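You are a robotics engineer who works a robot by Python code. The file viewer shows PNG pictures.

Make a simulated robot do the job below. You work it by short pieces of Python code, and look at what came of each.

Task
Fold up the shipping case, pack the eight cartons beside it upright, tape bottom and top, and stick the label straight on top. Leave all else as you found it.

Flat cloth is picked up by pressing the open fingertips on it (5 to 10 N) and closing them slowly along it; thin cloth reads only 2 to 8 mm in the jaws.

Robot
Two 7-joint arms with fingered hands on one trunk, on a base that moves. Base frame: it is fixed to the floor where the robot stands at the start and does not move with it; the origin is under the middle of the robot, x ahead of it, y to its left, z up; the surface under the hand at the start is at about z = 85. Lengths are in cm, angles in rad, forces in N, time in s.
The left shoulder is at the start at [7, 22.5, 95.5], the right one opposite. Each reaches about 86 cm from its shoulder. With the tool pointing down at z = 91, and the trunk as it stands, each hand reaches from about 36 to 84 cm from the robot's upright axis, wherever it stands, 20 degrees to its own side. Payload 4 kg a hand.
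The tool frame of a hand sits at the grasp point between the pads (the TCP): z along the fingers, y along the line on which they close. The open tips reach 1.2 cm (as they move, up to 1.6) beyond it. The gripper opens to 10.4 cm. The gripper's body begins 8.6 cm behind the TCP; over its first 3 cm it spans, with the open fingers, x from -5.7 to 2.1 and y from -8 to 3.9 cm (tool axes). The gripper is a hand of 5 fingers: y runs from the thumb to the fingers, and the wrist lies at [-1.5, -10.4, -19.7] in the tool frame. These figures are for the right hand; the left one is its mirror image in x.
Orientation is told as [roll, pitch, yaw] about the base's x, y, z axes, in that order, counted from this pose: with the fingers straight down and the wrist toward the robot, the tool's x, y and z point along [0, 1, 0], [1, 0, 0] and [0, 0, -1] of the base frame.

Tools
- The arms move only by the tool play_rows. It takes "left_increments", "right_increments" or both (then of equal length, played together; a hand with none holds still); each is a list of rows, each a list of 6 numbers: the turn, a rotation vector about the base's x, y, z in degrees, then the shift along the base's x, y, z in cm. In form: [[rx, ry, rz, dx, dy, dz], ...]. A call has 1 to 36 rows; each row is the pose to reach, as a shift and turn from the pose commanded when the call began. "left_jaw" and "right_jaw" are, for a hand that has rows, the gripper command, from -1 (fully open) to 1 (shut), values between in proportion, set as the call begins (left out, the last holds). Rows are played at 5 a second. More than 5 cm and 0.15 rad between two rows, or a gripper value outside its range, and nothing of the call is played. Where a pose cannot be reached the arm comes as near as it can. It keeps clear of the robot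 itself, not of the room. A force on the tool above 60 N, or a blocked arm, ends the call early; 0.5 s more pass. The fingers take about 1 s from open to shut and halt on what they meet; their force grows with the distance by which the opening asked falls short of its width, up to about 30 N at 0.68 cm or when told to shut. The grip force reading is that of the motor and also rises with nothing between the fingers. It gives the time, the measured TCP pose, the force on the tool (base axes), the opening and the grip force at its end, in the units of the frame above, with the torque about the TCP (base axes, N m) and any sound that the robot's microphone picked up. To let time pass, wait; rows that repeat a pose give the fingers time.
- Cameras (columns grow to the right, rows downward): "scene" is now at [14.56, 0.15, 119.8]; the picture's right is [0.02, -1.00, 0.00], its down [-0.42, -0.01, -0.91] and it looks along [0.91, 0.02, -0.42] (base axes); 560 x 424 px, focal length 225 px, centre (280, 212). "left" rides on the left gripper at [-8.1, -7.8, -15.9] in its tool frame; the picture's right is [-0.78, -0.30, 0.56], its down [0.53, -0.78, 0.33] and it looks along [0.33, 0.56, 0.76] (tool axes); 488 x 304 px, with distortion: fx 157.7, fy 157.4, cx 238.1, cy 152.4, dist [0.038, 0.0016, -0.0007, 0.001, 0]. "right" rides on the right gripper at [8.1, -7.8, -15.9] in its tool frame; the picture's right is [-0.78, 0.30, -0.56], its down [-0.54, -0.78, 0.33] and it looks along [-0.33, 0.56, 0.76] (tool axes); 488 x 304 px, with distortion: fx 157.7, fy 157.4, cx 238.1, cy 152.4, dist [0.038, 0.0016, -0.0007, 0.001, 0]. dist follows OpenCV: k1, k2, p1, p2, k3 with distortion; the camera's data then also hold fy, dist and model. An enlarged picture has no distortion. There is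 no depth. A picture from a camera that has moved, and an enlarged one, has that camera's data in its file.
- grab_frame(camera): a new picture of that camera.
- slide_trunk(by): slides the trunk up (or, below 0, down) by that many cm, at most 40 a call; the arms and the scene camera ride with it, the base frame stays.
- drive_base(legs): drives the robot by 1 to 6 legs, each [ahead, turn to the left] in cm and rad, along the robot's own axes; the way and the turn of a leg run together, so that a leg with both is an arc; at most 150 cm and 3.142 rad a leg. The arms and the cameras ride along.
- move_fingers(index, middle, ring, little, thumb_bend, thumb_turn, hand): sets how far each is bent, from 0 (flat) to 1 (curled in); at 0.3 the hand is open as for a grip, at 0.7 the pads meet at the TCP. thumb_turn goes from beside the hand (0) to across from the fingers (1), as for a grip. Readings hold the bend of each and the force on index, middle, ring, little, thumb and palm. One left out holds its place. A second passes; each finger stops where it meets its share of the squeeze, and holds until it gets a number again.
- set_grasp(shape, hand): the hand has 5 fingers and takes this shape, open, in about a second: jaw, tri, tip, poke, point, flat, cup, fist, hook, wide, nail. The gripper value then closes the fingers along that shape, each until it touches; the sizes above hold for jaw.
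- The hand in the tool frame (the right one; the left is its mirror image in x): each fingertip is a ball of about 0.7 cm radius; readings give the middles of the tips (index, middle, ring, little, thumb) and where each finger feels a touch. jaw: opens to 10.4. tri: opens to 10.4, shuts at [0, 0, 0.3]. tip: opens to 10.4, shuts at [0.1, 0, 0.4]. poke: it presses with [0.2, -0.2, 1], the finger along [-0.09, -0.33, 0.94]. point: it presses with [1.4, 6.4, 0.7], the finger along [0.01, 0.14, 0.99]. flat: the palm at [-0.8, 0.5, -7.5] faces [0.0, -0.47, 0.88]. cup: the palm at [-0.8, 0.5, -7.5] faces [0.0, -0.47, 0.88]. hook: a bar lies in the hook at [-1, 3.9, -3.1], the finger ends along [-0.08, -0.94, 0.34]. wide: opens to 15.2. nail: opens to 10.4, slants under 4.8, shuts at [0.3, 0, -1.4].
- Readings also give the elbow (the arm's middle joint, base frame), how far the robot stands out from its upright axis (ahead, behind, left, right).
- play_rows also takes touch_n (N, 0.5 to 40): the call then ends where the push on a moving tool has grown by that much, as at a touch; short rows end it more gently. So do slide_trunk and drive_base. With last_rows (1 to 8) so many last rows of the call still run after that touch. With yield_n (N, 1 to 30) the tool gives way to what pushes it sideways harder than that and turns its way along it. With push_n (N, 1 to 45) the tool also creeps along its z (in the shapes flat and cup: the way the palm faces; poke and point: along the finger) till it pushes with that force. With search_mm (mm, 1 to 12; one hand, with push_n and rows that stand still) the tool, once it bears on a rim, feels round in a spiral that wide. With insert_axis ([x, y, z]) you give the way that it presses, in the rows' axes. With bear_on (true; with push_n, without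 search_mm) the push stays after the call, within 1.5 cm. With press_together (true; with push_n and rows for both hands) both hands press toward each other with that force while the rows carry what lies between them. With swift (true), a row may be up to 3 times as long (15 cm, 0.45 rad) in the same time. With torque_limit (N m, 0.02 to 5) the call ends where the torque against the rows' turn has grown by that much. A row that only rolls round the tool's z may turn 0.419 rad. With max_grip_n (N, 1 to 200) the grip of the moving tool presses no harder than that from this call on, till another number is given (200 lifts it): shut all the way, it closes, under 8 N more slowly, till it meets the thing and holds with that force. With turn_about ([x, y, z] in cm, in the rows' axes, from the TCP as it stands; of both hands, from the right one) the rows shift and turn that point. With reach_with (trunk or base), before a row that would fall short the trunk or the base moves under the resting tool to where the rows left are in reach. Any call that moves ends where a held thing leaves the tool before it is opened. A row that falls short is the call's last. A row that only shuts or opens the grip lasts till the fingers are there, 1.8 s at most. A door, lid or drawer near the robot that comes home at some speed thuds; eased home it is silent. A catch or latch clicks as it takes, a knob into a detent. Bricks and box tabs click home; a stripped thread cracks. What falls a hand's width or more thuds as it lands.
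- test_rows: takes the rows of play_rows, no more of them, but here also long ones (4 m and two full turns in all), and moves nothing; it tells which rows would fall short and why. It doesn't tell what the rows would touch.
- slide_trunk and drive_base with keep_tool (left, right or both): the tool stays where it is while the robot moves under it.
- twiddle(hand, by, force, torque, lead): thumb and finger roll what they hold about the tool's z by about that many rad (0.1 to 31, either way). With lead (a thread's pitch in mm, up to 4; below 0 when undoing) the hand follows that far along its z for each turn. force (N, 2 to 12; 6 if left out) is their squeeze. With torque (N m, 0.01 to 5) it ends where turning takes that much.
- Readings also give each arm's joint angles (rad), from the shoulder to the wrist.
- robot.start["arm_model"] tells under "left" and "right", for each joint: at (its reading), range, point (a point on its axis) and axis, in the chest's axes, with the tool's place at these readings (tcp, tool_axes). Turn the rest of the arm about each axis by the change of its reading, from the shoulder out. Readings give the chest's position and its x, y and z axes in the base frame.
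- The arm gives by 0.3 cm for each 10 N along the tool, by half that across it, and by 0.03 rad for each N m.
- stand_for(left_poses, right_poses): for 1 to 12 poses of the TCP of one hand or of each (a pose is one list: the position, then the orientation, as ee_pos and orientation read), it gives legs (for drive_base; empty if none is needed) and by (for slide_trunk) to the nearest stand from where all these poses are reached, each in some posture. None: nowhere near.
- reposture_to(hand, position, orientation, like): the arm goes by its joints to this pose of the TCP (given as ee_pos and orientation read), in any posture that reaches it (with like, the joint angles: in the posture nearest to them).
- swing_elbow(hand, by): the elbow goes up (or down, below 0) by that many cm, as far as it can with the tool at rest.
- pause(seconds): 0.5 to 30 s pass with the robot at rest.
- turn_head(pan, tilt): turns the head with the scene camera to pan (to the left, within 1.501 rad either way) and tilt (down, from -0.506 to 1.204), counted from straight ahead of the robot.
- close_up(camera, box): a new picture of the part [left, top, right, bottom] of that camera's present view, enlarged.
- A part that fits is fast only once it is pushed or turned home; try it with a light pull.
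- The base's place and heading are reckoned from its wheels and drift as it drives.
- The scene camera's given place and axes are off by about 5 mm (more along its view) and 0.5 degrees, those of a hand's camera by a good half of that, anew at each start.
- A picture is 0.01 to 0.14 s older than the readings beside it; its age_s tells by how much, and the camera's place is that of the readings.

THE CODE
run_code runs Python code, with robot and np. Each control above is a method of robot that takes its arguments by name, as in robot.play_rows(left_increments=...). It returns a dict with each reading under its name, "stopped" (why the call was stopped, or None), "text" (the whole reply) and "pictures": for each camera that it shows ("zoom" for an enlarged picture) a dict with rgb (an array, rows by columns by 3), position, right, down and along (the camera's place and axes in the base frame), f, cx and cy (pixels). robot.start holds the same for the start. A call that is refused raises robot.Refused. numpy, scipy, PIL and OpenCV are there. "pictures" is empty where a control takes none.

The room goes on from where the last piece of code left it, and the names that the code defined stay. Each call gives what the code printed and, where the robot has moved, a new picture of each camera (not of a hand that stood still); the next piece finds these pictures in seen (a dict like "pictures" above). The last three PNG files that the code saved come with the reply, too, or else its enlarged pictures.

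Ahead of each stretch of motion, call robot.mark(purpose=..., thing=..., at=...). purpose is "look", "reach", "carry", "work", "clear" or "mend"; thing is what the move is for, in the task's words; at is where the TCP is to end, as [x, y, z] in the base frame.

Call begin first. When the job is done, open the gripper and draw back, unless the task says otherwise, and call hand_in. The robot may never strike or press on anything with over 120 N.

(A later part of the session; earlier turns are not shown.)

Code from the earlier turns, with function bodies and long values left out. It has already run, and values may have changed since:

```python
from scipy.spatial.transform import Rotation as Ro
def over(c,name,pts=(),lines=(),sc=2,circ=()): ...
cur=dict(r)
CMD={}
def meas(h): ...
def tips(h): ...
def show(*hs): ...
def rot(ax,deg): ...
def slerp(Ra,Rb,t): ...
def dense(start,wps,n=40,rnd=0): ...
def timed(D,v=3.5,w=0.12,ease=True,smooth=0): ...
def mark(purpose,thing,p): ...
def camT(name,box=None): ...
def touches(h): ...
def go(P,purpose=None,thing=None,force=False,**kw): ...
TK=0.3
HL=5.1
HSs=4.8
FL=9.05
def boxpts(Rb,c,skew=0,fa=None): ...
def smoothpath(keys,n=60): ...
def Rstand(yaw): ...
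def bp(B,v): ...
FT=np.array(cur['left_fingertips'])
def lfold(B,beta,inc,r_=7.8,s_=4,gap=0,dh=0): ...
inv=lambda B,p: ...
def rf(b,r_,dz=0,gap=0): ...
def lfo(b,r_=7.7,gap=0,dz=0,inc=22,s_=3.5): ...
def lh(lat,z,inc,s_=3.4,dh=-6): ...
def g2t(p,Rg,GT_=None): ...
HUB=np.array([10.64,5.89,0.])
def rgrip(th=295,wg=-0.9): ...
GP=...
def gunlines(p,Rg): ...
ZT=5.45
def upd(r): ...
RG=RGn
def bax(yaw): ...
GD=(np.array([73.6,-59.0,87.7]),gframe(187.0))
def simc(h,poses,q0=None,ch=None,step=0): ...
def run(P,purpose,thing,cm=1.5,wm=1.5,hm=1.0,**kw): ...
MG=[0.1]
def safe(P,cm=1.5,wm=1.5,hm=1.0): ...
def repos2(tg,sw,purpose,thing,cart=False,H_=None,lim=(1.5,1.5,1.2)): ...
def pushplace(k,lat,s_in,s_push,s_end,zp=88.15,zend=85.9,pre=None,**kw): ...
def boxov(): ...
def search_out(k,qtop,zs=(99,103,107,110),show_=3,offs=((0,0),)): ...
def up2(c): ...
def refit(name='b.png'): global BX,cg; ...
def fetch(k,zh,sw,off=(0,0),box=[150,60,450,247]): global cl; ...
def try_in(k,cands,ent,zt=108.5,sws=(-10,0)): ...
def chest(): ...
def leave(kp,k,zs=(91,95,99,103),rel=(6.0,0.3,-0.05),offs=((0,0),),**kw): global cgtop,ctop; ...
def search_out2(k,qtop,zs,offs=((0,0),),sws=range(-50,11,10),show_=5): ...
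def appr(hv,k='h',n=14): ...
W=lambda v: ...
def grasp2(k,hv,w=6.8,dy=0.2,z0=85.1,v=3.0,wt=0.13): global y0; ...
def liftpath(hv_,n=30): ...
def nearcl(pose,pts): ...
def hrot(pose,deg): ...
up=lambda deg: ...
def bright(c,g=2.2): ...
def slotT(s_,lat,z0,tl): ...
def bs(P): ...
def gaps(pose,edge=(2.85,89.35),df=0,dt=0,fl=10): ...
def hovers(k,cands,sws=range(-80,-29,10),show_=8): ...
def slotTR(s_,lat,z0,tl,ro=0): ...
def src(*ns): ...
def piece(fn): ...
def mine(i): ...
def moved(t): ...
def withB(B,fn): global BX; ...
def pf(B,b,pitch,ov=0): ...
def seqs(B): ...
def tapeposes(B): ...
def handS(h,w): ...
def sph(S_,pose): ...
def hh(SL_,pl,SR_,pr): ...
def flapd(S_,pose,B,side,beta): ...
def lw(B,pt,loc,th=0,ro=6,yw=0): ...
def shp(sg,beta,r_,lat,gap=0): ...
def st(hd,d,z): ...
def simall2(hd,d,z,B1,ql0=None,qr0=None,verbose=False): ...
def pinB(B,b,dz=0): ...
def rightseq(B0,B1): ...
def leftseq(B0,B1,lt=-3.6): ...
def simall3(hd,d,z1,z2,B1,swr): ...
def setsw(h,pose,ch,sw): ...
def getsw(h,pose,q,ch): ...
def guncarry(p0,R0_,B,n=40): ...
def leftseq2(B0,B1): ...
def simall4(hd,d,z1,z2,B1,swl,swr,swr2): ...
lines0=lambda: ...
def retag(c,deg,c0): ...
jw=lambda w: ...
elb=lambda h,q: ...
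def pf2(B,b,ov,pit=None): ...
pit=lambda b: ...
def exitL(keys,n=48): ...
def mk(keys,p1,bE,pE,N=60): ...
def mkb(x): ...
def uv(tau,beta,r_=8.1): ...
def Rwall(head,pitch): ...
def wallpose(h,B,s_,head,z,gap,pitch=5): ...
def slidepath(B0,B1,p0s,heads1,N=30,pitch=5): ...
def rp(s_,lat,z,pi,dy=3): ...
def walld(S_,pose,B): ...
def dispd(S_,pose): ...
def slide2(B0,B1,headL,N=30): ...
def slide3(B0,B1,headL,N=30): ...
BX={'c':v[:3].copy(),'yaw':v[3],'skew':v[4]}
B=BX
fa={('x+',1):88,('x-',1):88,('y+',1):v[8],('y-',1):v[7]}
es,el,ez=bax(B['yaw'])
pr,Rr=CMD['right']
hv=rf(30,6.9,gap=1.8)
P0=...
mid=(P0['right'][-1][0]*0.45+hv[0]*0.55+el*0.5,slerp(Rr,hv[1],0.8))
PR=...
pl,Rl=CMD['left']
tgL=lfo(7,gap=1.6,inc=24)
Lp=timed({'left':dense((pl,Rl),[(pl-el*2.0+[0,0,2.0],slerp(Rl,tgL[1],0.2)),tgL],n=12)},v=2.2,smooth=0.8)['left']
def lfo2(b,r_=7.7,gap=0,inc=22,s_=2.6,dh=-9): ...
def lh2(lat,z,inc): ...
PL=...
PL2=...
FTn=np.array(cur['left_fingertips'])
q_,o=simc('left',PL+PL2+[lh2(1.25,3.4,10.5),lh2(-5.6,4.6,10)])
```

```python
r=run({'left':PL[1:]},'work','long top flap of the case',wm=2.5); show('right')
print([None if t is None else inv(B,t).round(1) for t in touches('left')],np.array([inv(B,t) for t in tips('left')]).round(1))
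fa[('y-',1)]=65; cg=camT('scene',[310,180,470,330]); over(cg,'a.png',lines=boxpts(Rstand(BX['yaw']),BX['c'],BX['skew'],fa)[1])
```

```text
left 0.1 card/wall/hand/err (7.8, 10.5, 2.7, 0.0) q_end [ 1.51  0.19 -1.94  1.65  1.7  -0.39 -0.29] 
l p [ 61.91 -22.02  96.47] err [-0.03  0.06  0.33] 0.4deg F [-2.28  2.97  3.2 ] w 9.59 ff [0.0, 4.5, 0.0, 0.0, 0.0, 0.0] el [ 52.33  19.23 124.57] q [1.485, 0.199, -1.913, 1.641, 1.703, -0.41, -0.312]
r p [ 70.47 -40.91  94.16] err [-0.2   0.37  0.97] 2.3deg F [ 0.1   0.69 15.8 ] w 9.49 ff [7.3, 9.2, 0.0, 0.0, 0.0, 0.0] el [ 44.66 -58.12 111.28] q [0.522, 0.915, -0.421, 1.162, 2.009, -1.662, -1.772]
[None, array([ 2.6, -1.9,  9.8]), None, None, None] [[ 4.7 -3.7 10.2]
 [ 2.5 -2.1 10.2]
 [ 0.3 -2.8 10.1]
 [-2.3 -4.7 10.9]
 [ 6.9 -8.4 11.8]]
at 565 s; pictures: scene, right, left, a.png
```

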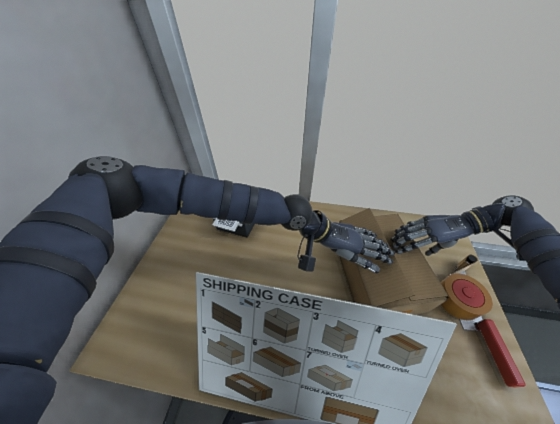

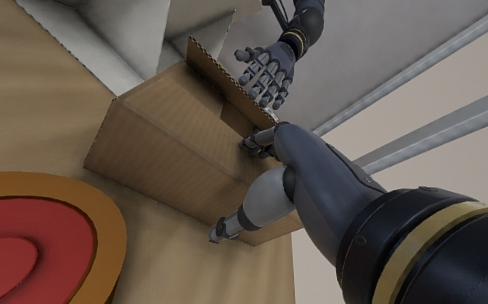

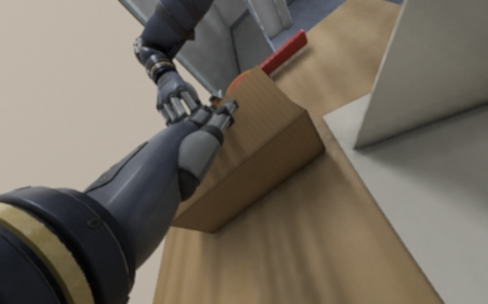

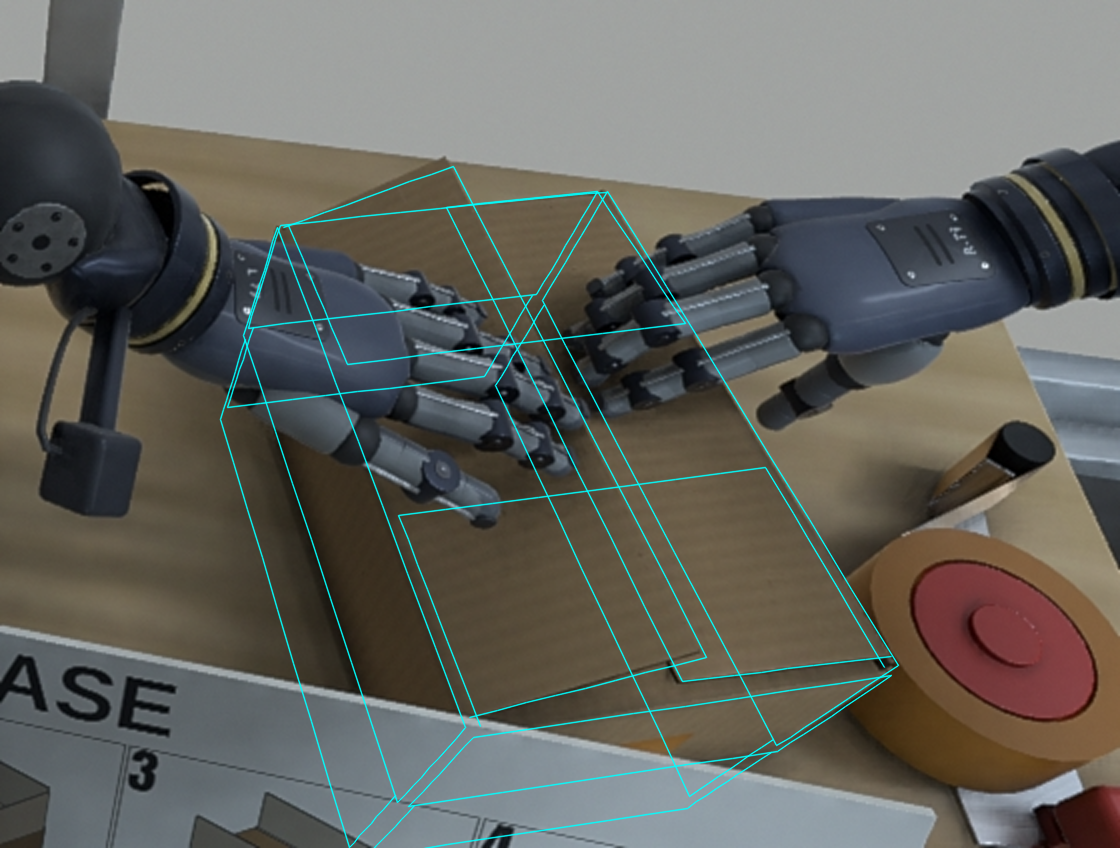

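```python
PL2=[lh2(*k_) for k_ in ((-1.0,9.0,17),(-0.35,8.35,15.5),(0.3,7.6,14),(0.85,6.8,12.5),(1.15,6.1,11),(1.25,5.45,10),(1.25,4.9,10))]
r=run({'left':PL2},'work','long top flaps of the case',wm=2.5); show('right')
print([None if t is None else inv(B,t).round(1) for t in touches('left')],np.array([inv(B,t) for t in tips('left')]).round(1))
fa[('y-',1)]=90; cg=camT('scene',[310,180,470,330]); over(cg,'a.png'); cr=camT('right',[80,20,330,260]); over(cr,'b.png')
```

```text
left 0.1 card/wall/hand/err (2.4, 16.9, 4.3, 0.0) q_end [ 1.22  0.13 -1.82  1.43  1.78 -0.34 -0.63] 
l p [ 62.94 -26.1   90.73] err [-0.07 -0.19  0.51] 0.9deg F [-0.01 -0.1   4.5 ] w 0.01 ff [2.8, 1.4, 0.8, 0.0, 0.1, 0.0] el [ 50.83  17.11 116.38] q [1.227, 0.145, -1.822, 1.454, 1.784, -0.321, -0.623]
r p [ 70.57 -41.08  94.19] err [-0.1   0.19  1.  ] 2.1deg F [ 0.08 -0.11 15.7 ] w 9.59 ff [10.7, 5.0, 0.0, 0.0, 0.1, 0.1] el [ 44.92 -58.62 111.05] q [0.524, 0.918, -0.419, 1.168, 2.011, -1.663, -1.763]
[array([ 4.8, -0.1,  5.5]), array([2.6, 1.3, 5. ]), array([0.4, 0. , 5.5]), None, None] [[ 4.9 -0.1  6. ]
 [ 2.7  1.2  5.6]
 [ 0.4  0.6  5.7]
 [-2.2 -1.4  6.2]
 [ 7.  -5.1  6.7]]
at 571 s; pictures: scene, left, a.png, b.png
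```

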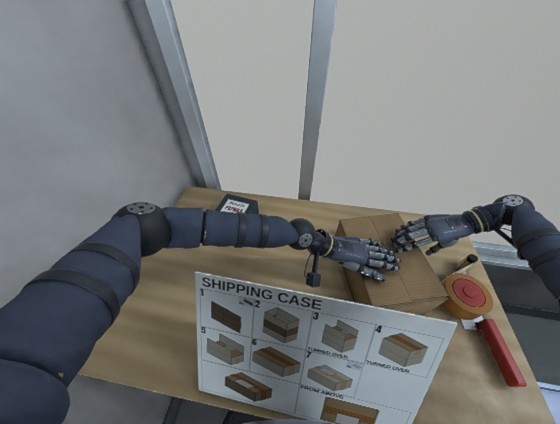

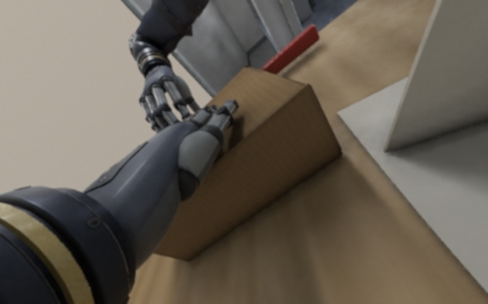

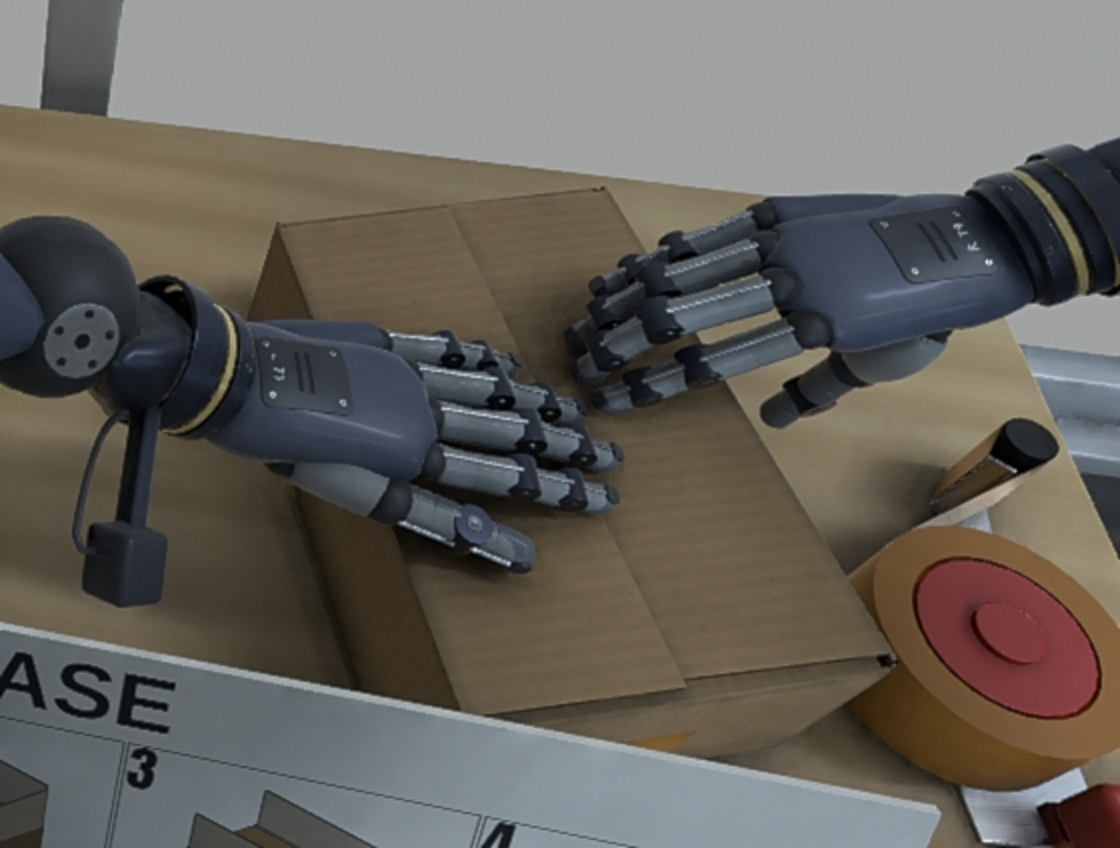

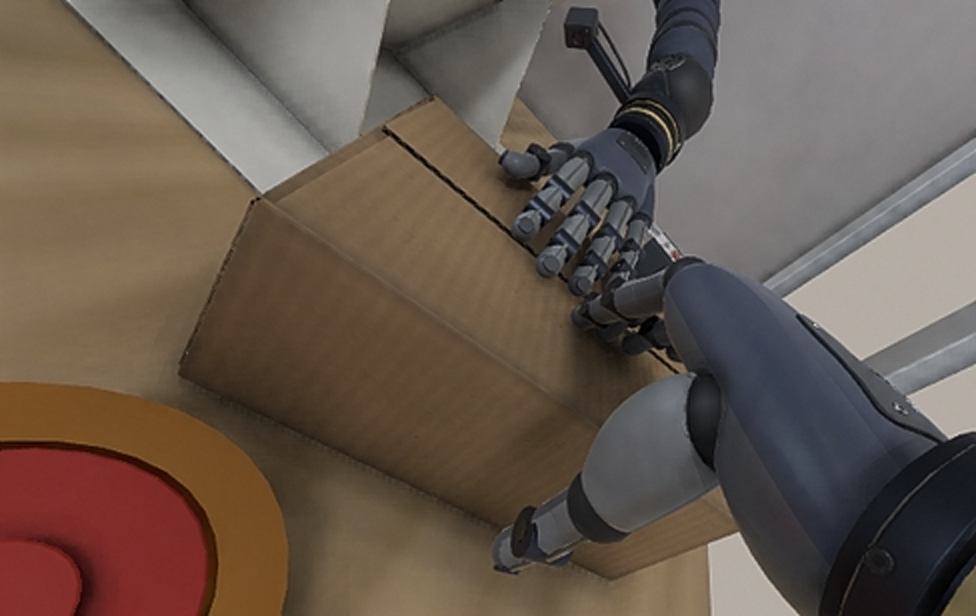

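```python
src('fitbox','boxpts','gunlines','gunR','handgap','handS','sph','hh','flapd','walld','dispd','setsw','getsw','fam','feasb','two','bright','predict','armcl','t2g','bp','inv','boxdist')
cz=camT('scene'); over(cz,'a.png',lines=gunlines(*GD))
cl=camT('left'); over(cl,'b.png'); cr=camT('right'); over(cr,'c.png'); show(); print(RG,GP, chest())
```

```text
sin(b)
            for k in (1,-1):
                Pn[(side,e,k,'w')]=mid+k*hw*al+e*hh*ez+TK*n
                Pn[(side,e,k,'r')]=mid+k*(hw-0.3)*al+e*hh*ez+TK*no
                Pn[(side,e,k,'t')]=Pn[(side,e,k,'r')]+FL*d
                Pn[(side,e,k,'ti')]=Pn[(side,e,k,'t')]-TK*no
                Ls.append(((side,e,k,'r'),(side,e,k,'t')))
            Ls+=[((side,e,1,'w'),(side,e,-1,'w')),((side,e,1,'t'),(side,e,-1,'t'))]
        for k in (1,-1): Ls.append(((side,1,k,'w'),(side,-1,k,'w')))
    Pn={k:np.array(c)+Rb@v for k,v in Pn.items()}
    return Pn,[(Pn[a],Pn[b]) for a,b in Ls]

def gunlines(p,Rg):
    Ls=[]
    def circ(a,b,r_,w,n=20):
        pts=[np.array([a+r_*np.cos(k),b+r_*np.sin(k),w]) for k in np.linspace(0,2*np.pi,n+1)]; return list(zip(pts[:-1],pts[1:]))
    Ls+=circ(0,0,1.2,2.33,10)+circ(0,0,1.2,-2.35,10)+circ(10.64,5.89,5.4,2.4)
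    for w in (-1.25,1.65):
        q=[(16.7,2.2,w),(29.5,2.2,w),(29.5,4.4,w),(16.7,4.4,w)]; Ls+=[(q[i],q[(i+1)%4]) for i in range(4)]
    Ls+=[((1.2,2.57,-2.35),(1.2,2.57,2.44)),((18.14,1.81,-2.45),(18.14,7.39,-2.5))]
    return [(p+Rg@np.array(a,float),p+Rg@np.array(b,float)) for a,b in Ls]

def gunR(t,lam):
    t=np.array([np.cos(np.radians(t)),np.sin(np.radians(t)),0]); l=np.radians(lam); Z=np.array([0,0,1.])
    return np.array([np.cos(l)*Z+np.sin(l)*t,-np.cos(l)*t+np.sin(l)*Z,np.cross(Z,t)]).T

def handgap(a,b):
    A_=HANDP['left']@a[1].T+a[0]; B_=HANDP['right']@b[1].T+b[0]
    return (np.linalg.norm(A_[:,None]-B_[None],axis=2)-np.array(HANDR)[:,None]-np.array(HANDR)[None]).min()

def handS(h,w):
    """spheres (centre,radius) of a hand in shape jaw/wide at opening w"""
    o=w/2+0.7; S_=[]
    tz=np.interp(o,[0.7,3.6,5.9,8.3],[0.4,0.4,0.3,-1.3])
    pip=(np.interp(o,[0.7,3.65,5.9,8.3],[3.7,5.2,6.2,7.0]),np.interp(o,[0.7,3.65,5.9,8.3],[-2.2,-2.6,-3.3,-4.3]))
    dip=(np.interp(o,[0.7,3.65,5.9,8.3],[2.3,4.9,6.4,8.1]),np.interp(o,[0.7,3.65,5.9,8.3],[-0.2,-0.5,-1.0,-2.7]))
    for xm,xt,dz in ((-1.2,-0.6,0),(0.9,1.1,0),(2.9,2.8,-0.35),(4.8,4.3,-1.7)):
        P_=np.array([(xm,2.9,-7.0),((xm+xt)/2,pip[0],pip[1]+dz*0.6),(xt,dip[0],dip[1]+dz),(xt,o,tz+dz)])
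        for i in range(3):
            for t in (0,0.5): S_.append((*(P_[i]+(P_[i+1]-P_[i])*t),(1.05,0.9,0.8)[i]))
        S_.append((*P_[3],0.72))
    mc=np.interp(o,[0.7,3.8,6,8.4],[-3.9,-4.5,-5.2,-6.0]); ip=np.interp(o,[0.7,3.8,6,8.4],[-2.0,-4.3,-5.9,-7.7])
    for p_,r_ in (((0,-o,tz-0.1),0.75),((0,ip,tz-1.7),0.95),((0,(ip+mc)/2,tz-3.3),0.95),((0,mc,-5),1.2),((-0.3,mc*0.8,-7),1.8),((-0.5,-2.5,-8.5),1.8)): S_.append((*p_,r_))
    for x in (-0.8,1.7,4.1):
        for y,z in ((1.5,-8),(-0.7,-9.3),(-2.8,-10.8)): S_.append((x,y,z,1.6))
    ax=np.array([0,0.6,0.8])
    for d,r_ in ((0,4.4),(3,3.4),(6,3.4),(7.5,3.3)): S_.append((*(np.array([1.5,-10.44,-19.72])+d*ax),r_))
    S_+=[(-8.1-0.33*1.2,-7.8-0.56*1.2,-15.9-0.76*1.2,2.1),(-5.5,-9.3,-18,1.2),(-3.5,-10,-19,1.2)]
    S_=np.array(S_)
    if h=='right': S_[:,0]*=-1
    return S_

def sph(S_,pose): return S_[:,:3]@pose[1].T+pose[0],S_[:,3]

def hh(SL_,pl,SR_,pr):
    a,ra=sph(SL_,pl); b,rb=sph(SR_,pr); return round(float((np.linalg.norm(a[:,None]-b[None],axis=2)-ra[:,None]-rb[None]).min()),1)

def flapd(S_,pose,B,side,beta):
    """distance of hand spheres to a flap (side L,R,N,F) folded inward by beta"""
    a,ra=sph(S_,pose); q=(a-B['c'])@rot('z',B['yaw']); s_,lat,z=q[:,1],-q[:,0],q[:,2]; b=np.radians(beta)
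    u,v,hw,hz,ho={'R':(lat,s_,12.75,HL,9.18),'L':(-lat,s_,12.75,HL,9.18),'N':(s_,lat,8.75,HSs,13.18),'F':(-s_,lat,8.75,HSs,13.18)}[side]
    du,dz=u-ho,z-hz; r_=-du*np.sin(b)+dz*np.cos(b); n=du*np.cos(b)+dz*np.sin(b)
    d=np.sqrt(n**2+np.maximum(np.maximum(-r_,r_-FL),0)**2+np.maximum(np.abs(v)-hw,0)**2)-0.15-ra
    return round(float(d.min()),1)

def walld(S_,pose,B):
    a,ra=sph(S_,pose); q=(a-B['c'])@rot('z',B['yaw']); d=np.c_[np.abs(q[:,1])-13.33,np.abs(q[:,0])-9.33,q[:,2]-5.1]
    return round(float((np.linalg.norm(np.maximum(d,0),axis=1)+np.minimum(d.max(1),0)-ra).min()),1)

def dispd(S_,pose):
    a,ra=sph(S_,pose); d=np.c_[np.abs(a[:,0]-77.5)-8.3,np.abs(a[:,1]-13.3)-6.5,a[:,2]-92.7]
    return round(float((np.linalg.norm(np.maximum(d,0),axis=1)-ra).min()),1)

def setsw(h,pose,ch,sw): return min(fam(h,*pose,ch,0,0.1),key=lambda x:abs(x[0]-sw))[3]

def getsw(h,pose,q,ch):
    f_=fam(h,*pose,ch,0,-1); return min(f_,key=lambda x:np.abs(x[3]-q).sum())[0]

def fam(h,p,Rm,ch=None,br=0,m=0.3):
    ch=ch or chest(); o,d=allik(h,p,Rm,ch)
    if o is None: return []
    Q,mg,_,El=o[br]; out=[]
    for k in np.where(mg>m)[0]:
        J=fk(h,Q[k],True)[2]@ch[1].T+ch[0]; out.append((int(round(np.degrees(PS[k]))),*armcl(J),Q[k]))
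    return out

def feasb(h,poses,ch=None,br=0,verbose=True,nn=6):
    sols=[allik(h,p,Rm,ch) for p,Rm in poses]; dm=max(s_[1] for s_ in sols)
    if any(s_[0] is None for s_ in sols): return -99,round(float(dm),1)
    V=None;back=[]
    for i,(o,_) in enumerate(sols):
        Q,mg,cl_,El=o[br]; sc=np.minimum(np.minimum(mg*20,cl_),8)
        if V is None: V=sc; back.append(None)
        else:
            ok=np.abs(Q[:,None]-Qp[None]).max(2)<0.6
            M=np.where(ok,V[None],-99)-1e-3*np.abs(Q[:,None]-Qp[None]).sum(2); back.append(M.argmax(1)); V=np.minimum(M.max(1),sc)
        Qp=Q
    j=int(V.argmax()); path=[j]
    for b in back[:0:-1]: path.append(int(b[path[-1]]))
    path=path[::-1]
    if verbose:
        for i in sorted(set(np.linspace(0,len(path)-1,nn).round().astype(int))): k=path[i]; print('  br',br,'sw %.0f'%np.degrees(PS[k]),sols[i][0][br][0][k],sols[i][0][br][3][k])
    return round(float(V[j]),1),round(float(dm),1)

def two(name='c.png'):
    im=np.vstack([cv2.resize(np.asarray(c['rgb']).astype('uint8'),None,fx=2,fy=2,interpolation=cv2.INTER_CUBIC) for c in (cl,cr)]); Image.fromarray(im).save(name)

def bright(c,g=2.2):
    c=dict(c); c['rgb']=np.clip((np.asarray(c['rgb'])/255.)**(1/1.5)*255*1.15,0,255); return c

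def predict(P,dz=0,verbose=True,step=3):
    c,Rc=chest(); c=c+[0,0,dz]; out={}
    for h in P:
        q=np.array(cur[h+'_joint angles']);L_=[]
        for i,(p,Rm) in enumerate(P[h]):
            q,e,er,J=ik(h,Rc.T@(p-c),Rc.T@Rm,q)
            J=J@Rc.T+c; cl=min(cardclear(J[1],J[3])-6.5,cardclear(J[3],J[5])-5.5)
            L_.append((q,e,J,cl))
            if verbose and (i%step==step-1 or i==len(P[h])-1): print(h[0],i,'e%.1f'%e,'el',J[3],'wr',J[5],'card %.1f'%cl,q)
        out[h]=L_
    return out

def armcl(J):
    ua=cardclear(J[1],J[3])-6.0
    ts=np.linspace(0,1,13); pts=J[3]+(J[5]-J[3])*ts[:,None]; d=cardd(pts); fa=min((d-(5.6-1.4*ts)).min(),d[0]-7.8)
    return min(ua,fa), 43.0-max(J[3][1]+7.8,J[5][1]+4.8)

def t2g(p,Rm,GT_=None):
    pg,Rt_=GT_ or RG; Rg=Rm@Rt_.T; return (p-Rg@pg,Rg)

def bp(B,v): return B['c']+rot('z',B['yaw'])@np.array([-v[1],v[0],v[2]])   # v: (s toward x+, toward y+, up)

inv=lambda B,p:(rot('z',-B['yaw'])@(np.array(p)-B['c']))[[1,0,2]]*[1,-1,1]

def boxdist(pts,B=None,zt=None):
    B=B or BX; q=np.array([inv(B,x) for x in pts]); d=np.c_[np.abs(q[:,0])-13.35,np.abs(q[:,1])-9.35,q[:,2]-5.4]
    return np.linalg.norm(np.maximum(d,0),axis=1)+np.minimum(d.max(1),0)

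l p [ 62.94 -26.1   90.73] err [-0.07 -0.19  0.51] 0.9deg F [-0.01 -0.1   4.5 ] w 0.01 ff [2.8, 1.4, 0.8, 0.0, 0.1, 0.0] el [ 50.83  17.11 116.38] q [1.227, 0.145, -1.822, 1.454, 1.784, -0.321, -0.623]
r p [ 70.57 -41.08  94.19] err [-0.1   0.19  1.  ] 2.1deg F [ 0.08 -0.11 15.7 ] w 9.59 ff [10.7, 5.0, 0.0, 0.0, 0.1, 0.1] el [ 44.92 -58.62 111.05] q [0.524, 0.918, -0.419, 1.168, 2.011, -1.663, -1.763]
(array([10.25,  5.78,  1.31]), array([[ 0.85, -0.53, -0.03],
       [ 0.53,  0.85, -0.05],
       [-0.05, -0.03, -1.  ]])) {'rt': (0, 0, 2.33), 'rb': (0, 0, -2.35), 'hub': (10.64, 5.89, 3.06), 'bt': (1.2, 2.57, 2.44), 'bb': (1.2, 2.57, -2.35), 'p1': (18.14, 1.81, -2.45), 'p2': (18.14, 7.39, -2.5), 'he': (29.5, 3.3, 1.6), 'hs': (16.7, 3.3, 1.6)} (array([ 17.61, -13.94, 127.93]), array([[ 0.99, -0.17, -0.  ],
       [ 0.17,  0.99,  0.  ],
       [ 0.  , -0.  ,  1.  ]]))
at 574 s; pictures: a.png, b.png, c.png
```

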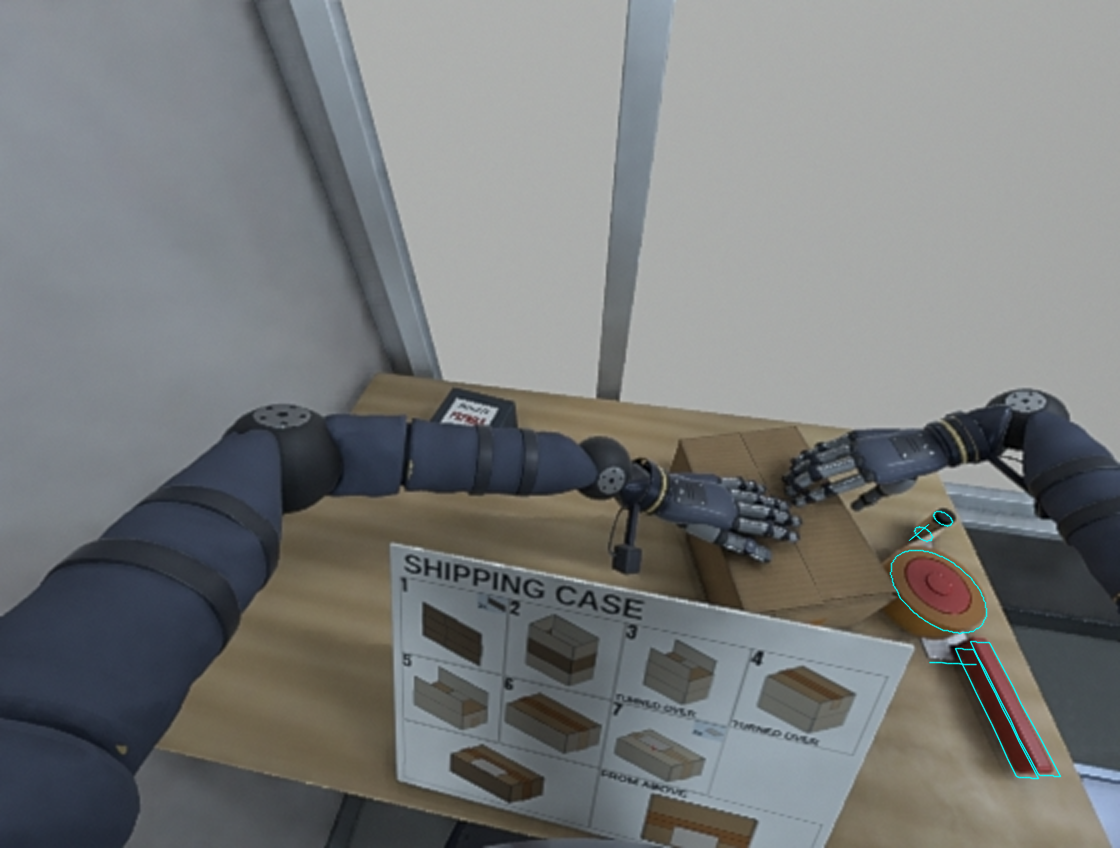

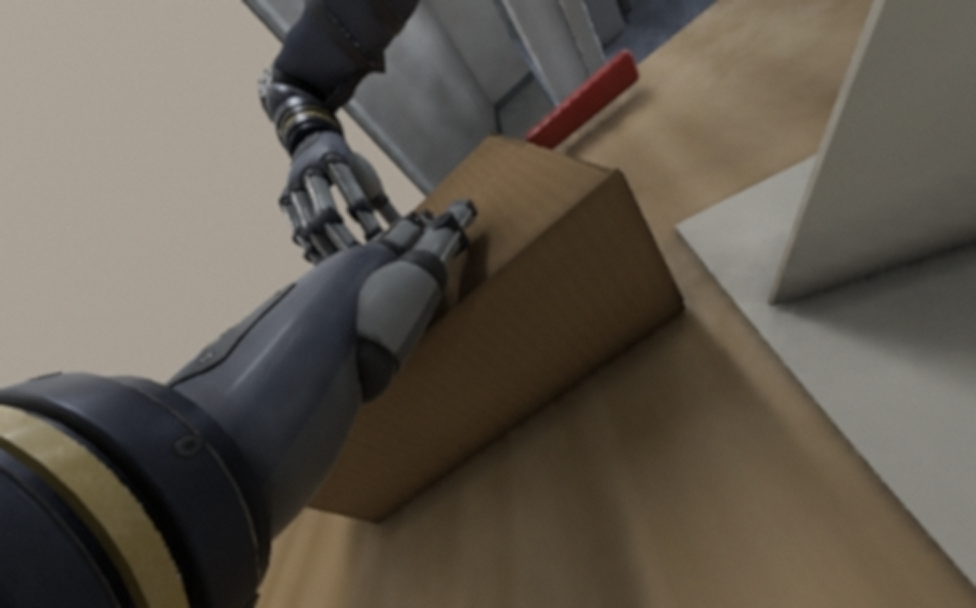

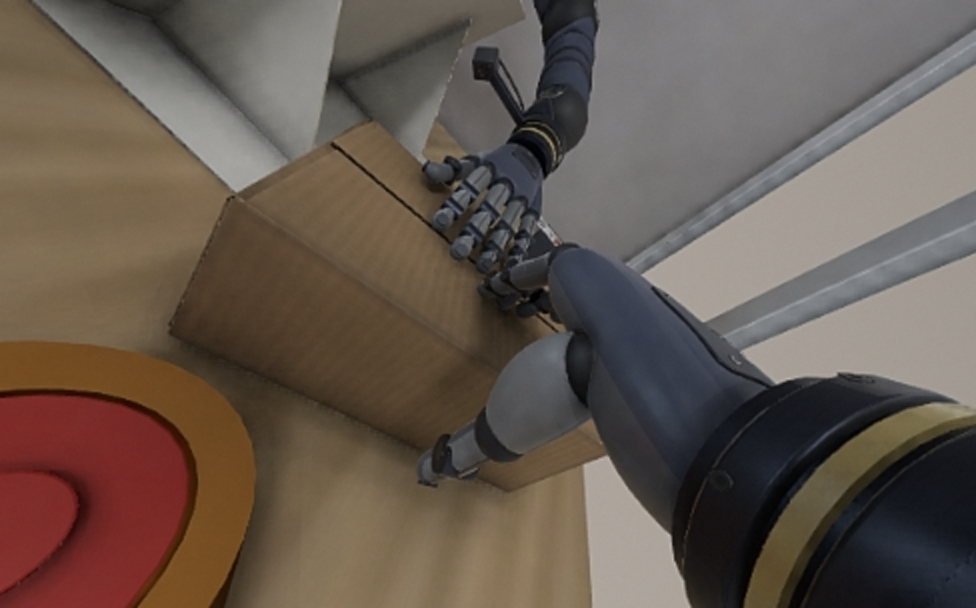

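```python
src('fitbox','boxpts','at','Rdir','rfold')
cg=camT('scene',[325,200,465,325]); over(cg,'a.png',sc=2)
print(cg['rgb'].shape, ZT, HL, HSs, FL, TK, FT, HUB)
def boxedges(B,zt=5.3):
    c=lambda s_,l,z:bp(B,[s_,l,z])
    L_=[]
    for z in (zt,-5.45):
        q=[c(13.33,9.33,z),c(13.33,-9.33,z),c(-13.33,-9.33,z),c(-13.33,9.33,z)]; L_+=[(q[i],q[(i+1)%4]) for i in range(4)]
    L_.append((c(13.33,0,zt),c(-13.33,0,zt))); return L_
over(cg,'b.png',lines=boxedges(BX)); over(cr,'c.png',lines=boxedges(BX)+gunlines(*GD))
```

```text
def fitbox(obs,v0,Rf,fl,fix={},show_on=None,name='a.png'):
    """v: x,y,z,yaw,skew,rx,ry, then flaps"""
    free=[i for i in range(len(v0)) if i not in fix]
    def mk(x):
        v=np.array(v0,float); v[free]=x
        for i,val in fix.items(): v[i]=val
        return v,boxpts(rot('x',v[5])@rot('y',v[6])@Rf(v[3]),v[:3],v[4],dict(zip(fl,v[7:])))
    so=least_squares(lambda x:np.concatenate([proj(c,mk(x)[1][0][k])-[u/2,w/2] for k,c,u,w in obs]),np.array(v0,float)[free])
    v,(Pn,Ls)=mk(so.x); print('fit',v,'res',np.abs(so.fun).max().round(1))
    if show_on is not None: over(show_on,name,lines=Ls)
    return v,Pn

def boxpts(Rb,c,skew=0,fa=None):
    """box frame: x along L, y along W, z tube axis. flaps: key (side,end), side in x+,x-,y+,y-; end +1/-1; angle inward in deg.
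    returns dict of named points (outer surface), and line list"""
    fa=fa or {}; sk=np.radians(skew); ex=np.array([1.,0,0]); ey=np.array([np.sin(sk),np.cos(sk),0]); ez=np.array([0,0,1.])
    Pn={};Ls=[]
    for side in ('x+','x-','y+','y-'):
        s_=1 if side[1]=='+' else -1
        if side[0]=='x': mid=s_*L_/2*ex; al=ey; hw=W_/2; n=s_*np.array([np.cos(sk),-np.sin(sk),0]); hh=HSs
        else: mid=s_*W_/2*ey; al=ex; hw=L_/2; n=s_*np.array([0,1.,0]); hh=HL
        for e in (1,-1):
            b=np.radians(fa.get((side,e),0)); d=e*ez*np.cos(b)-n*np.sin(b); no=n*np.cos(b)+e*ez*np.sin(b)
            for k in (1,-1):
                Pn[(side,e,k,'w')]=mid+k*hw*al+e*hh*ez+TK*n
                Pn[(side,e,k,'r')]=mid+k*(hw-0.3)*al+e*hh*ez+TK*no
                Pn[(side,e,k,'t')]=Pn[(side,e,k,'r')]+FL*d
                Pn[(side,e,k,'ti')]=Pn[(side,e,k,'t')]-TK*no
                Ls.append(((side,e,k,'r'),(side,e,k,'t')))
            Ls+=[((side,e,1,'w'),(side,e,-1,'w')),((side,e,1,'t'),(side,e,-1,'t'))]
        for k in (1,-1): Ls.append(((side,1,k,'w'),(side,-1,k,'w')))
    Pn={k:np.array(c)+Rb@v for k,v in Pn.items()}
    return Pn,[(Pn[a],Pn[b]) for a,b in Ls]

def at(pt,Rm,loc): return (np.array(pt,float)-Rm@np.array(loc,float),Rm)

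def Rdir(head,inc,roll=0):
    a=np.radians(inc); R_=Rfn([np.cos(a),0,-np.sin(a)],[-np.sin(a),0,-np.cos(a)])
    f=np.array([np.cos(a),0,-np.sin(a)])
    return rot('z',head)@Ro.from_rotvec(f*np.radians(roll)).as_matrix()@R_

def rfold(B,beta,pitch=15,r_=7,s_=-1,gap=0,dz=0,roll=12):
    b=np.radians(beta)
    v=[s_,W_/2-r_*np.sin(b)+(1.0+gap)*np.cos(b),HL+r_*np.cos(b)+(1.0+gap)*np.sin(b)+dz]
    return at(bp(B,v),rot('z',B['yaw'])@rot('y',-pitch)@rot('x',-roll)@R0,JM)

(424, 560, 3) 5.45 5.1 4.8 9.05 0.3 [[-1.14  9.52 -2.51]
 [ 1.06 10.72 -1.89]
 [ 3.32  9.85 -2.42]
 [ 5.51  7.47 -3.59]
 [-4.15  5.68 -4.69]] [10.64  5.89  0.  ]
at 576 s; pictures: a.png, b.png, c.png
```

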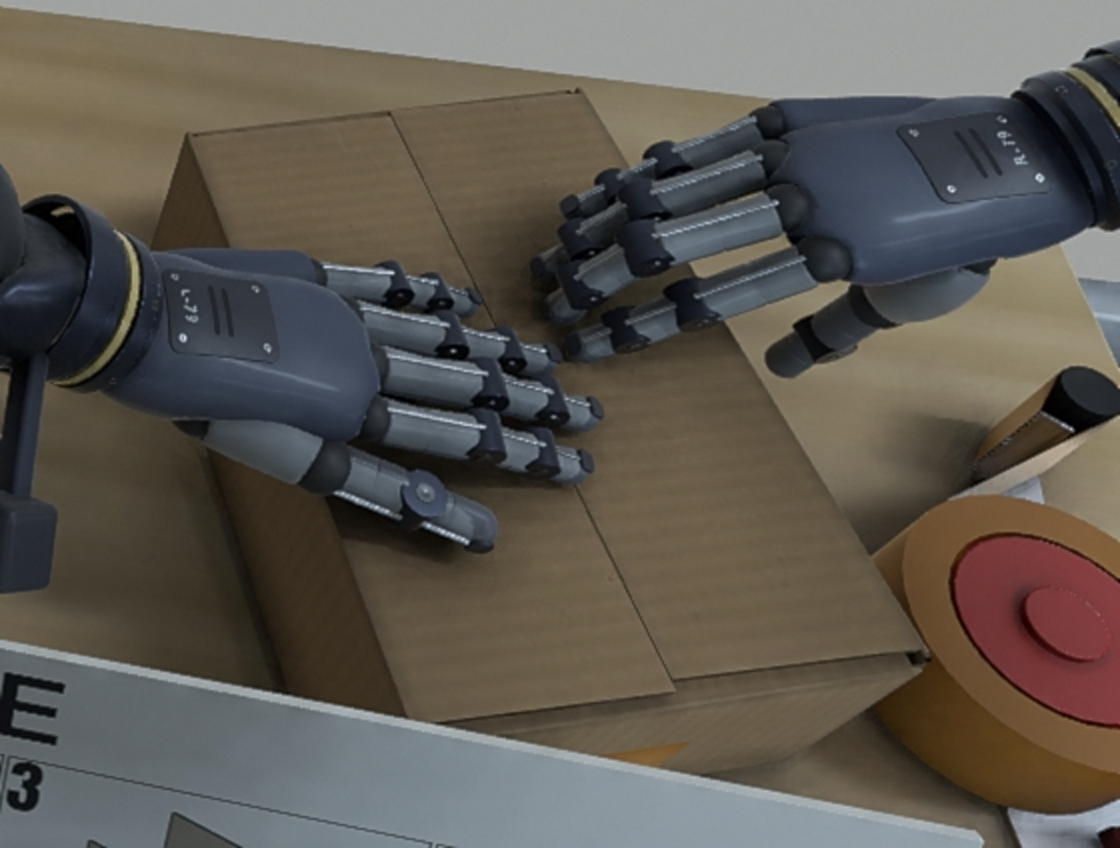

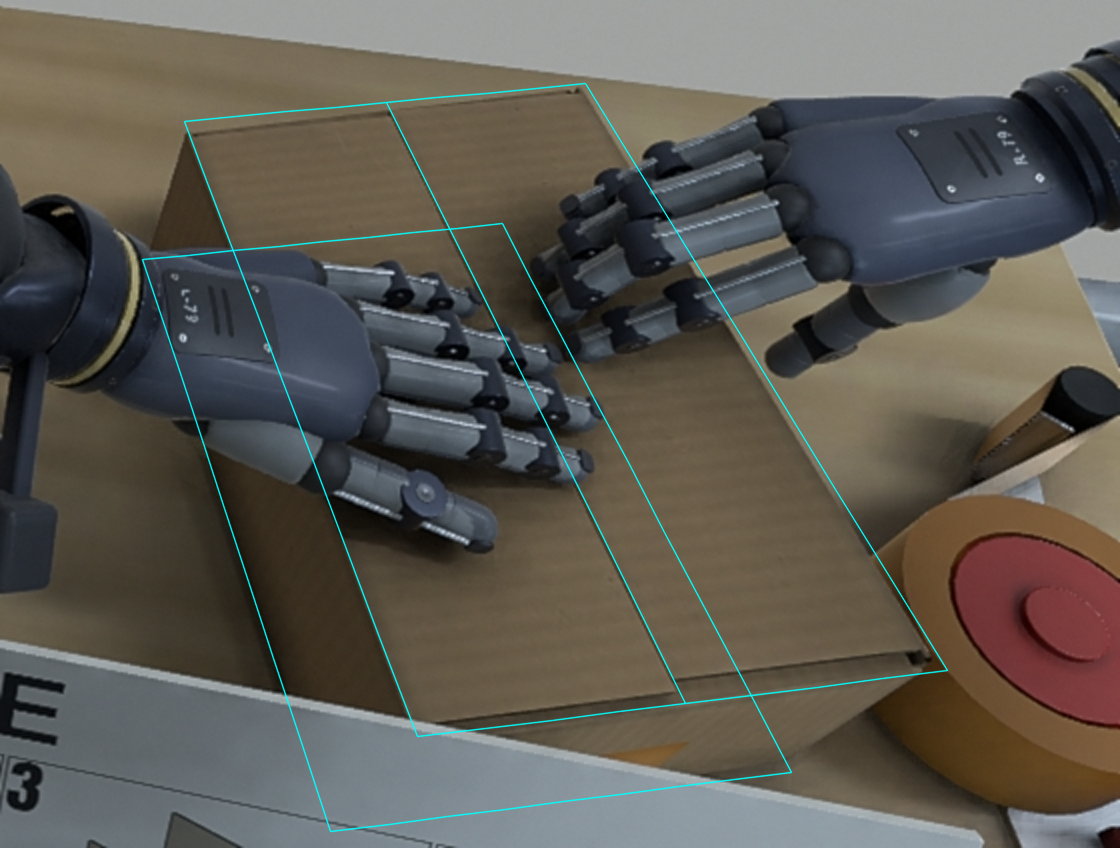

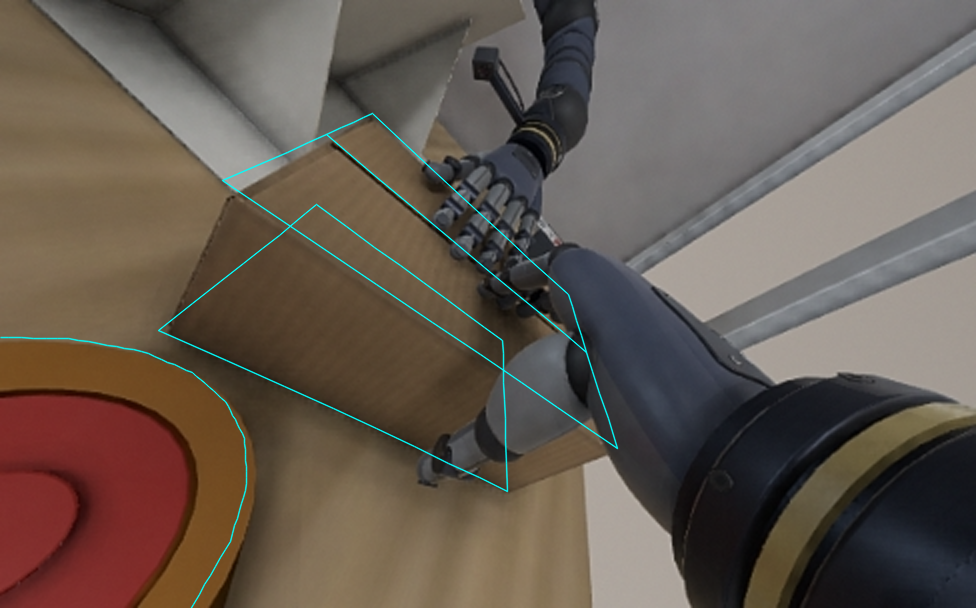

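```python
gr=g2t(*GD,RG); print(gr[0],gr[1], rgrip(302)); 
print('GD',GD)
pr,Rr=CMD['right']; print(pr,Rr)
SW=handS('right',13.2); SW2=handS('right',10.4)
print('wall clearance open 13.2',walld(SW,gr,BX), walld(handS('right',15.2),gr,BX))
print('swivel now',getsw('right',meas('right'),np.array(cur['right_joint angles']),chest()))
el_=-rot('z',BX['yaw'])@[1,0,0]; es_=rot('z',BX['yaw'])@[0,1,0]; print(el_,es_)
keys=[pr,pr+[0,0,2.6]+el_*0.5,pr+[-1.5,0,6.0]+el_*4.5,gr[0]+[2.5,0.5,11.5],gr[0]+[0.3,0,7.5],gr[0]+[0,0,4]]
U=smoothpath([(0,),(0.0,),(0.3,),(0.8,),(1,),(1,)],60)[:,0]
DR=[(p,slerp(Rr,gr[1],u)) for p,u in zip(smoothpath(keys,60),U)]
print(np.degrees(Ro.from_matrix(gr[1]@Rr.T).magnitude()))
P=timed({'right':DR},v=3.2,w=0.12); print(len(P['right']))
for m in (0.3,0.1):
    MG[0]=m; print(simc('right',P['right']+[gr],step=3))
print([walld(SW,x,BX) for x in P['right']])
```

```text
[ 62.73 -54.51  89.01] [[-0.91  0.42  0.03]
 [ 0.42  0.91 -0.05]
 [-0.05 -0.03 -1.  ]] (array([11.15,  6.21, -0.9 ]), array([[ 0.85, -0.53,  0.  ],
       [ 0.53,  0.85,  0.  ],
       [ 0.  , -0.  , -1.  ]]))
GD (array([ 73.6, -59. ,  87.7]), array([[-0.99, -0.12,  0.  ],
       [-0.12,  0.99,  0.  ],
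       [ 0.  ,  0.  ,  1.  ]]))
[ 70.67 -41.27  93.19] [[-0.96 -0.28 -0.03]
 [-0.27  0.9   0.35]
 [-0.07  0.34 -0.94]]
wall clearance open 13.2 2.7 2.1
swivel now -25
[ 0.29 -0.96  0.  ] [-0.96 -0.29  0.  ]
46.735464959212536
11
r 2 e0.0 el [ 42.4  -61.48 114.23] wr [ 73.41 -59.54 114.8 ] card 13.2 wall 7.5 hand 25.3 [ 0.48  1.07 -0.37  1.32  2.02 -1.58 -1.57]
r 5 e0.0 el [ 35.94 -66.68 122.89] wr [ 66.59 -64.02 118.58] card 17.0 wall 2.3 hand 25.0 [ 0.03  1.42 -0.15  1.53  2.19 -1.25 -1.45]
r 8 e0.0 el [ 33.39 -67.08 133.71] wr [ 59.55 -63.8  117.28] card 17.8 wall 1.9 hand 21.1 [ 0.31  1.79 -0.86  1.76  2.44 -0.72 -1.46]
r 11 e0.0 el [ 35.03 -67.29 128.44] wr [ 59.04 -63.71 109.06] card 17.6 wall 1.7 hand 21.7 [ 0.26  1.62 -0.93  1.66  2.4  -0.62 -1.55]
(array([ 0.26,  1.62, -0.93,  1.66,  2.4 , -0.62, -1.55]), (11.1, 1.7, 20.9, 0.0))
r 2 e0.0 el [ 42.4  -61.48 114.23] wr [ 73.41 -59.54 114.8 ] card 13.2 wall 7.5 hand 25.3 [ 0.48  1.07 -0.37  1.32  2.02 -1.58 -1.57]
r 5 e0.0 el [ 35.94 -66.68 122.89] wr [ 66.59 -64.02 118.58] card 17.0 wall 2.3 hand 25.0 [ 0.03  1.42 -0.15  1.53  2.19 -1.25 -1.45]
r 8 e0.0 el [ 34.62 -66.46 135.63] wr [ 59.55 -63.8  117.28] card 17.8 wall 2.5 hand 21.1 [ 0.08  1.84 -0.71  1.76  2.58 -0.67 -1.56]
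r 11 e0.0 el [ 35.43 -67.19 128.96] wr [ 59.04 -63.72 109.06] card 17.6 wall 1.8 hand 21.7 [-0.    1.64 -0.69  1.66  2.44 -0.61 -1.58]
(array([-0.  ,  1.64, -0.69,  1.66,  2.44, -0.61, -1.58]), (11.1, 1.8, 20.9, 0.0))
[1.6, 3.9, 4.9, 5.3, 5.4, 5.5, 6.0, 5.5, 3.6, 2.8, 2.7]
at 576 s; pictures: none, as the robot has not moved
```

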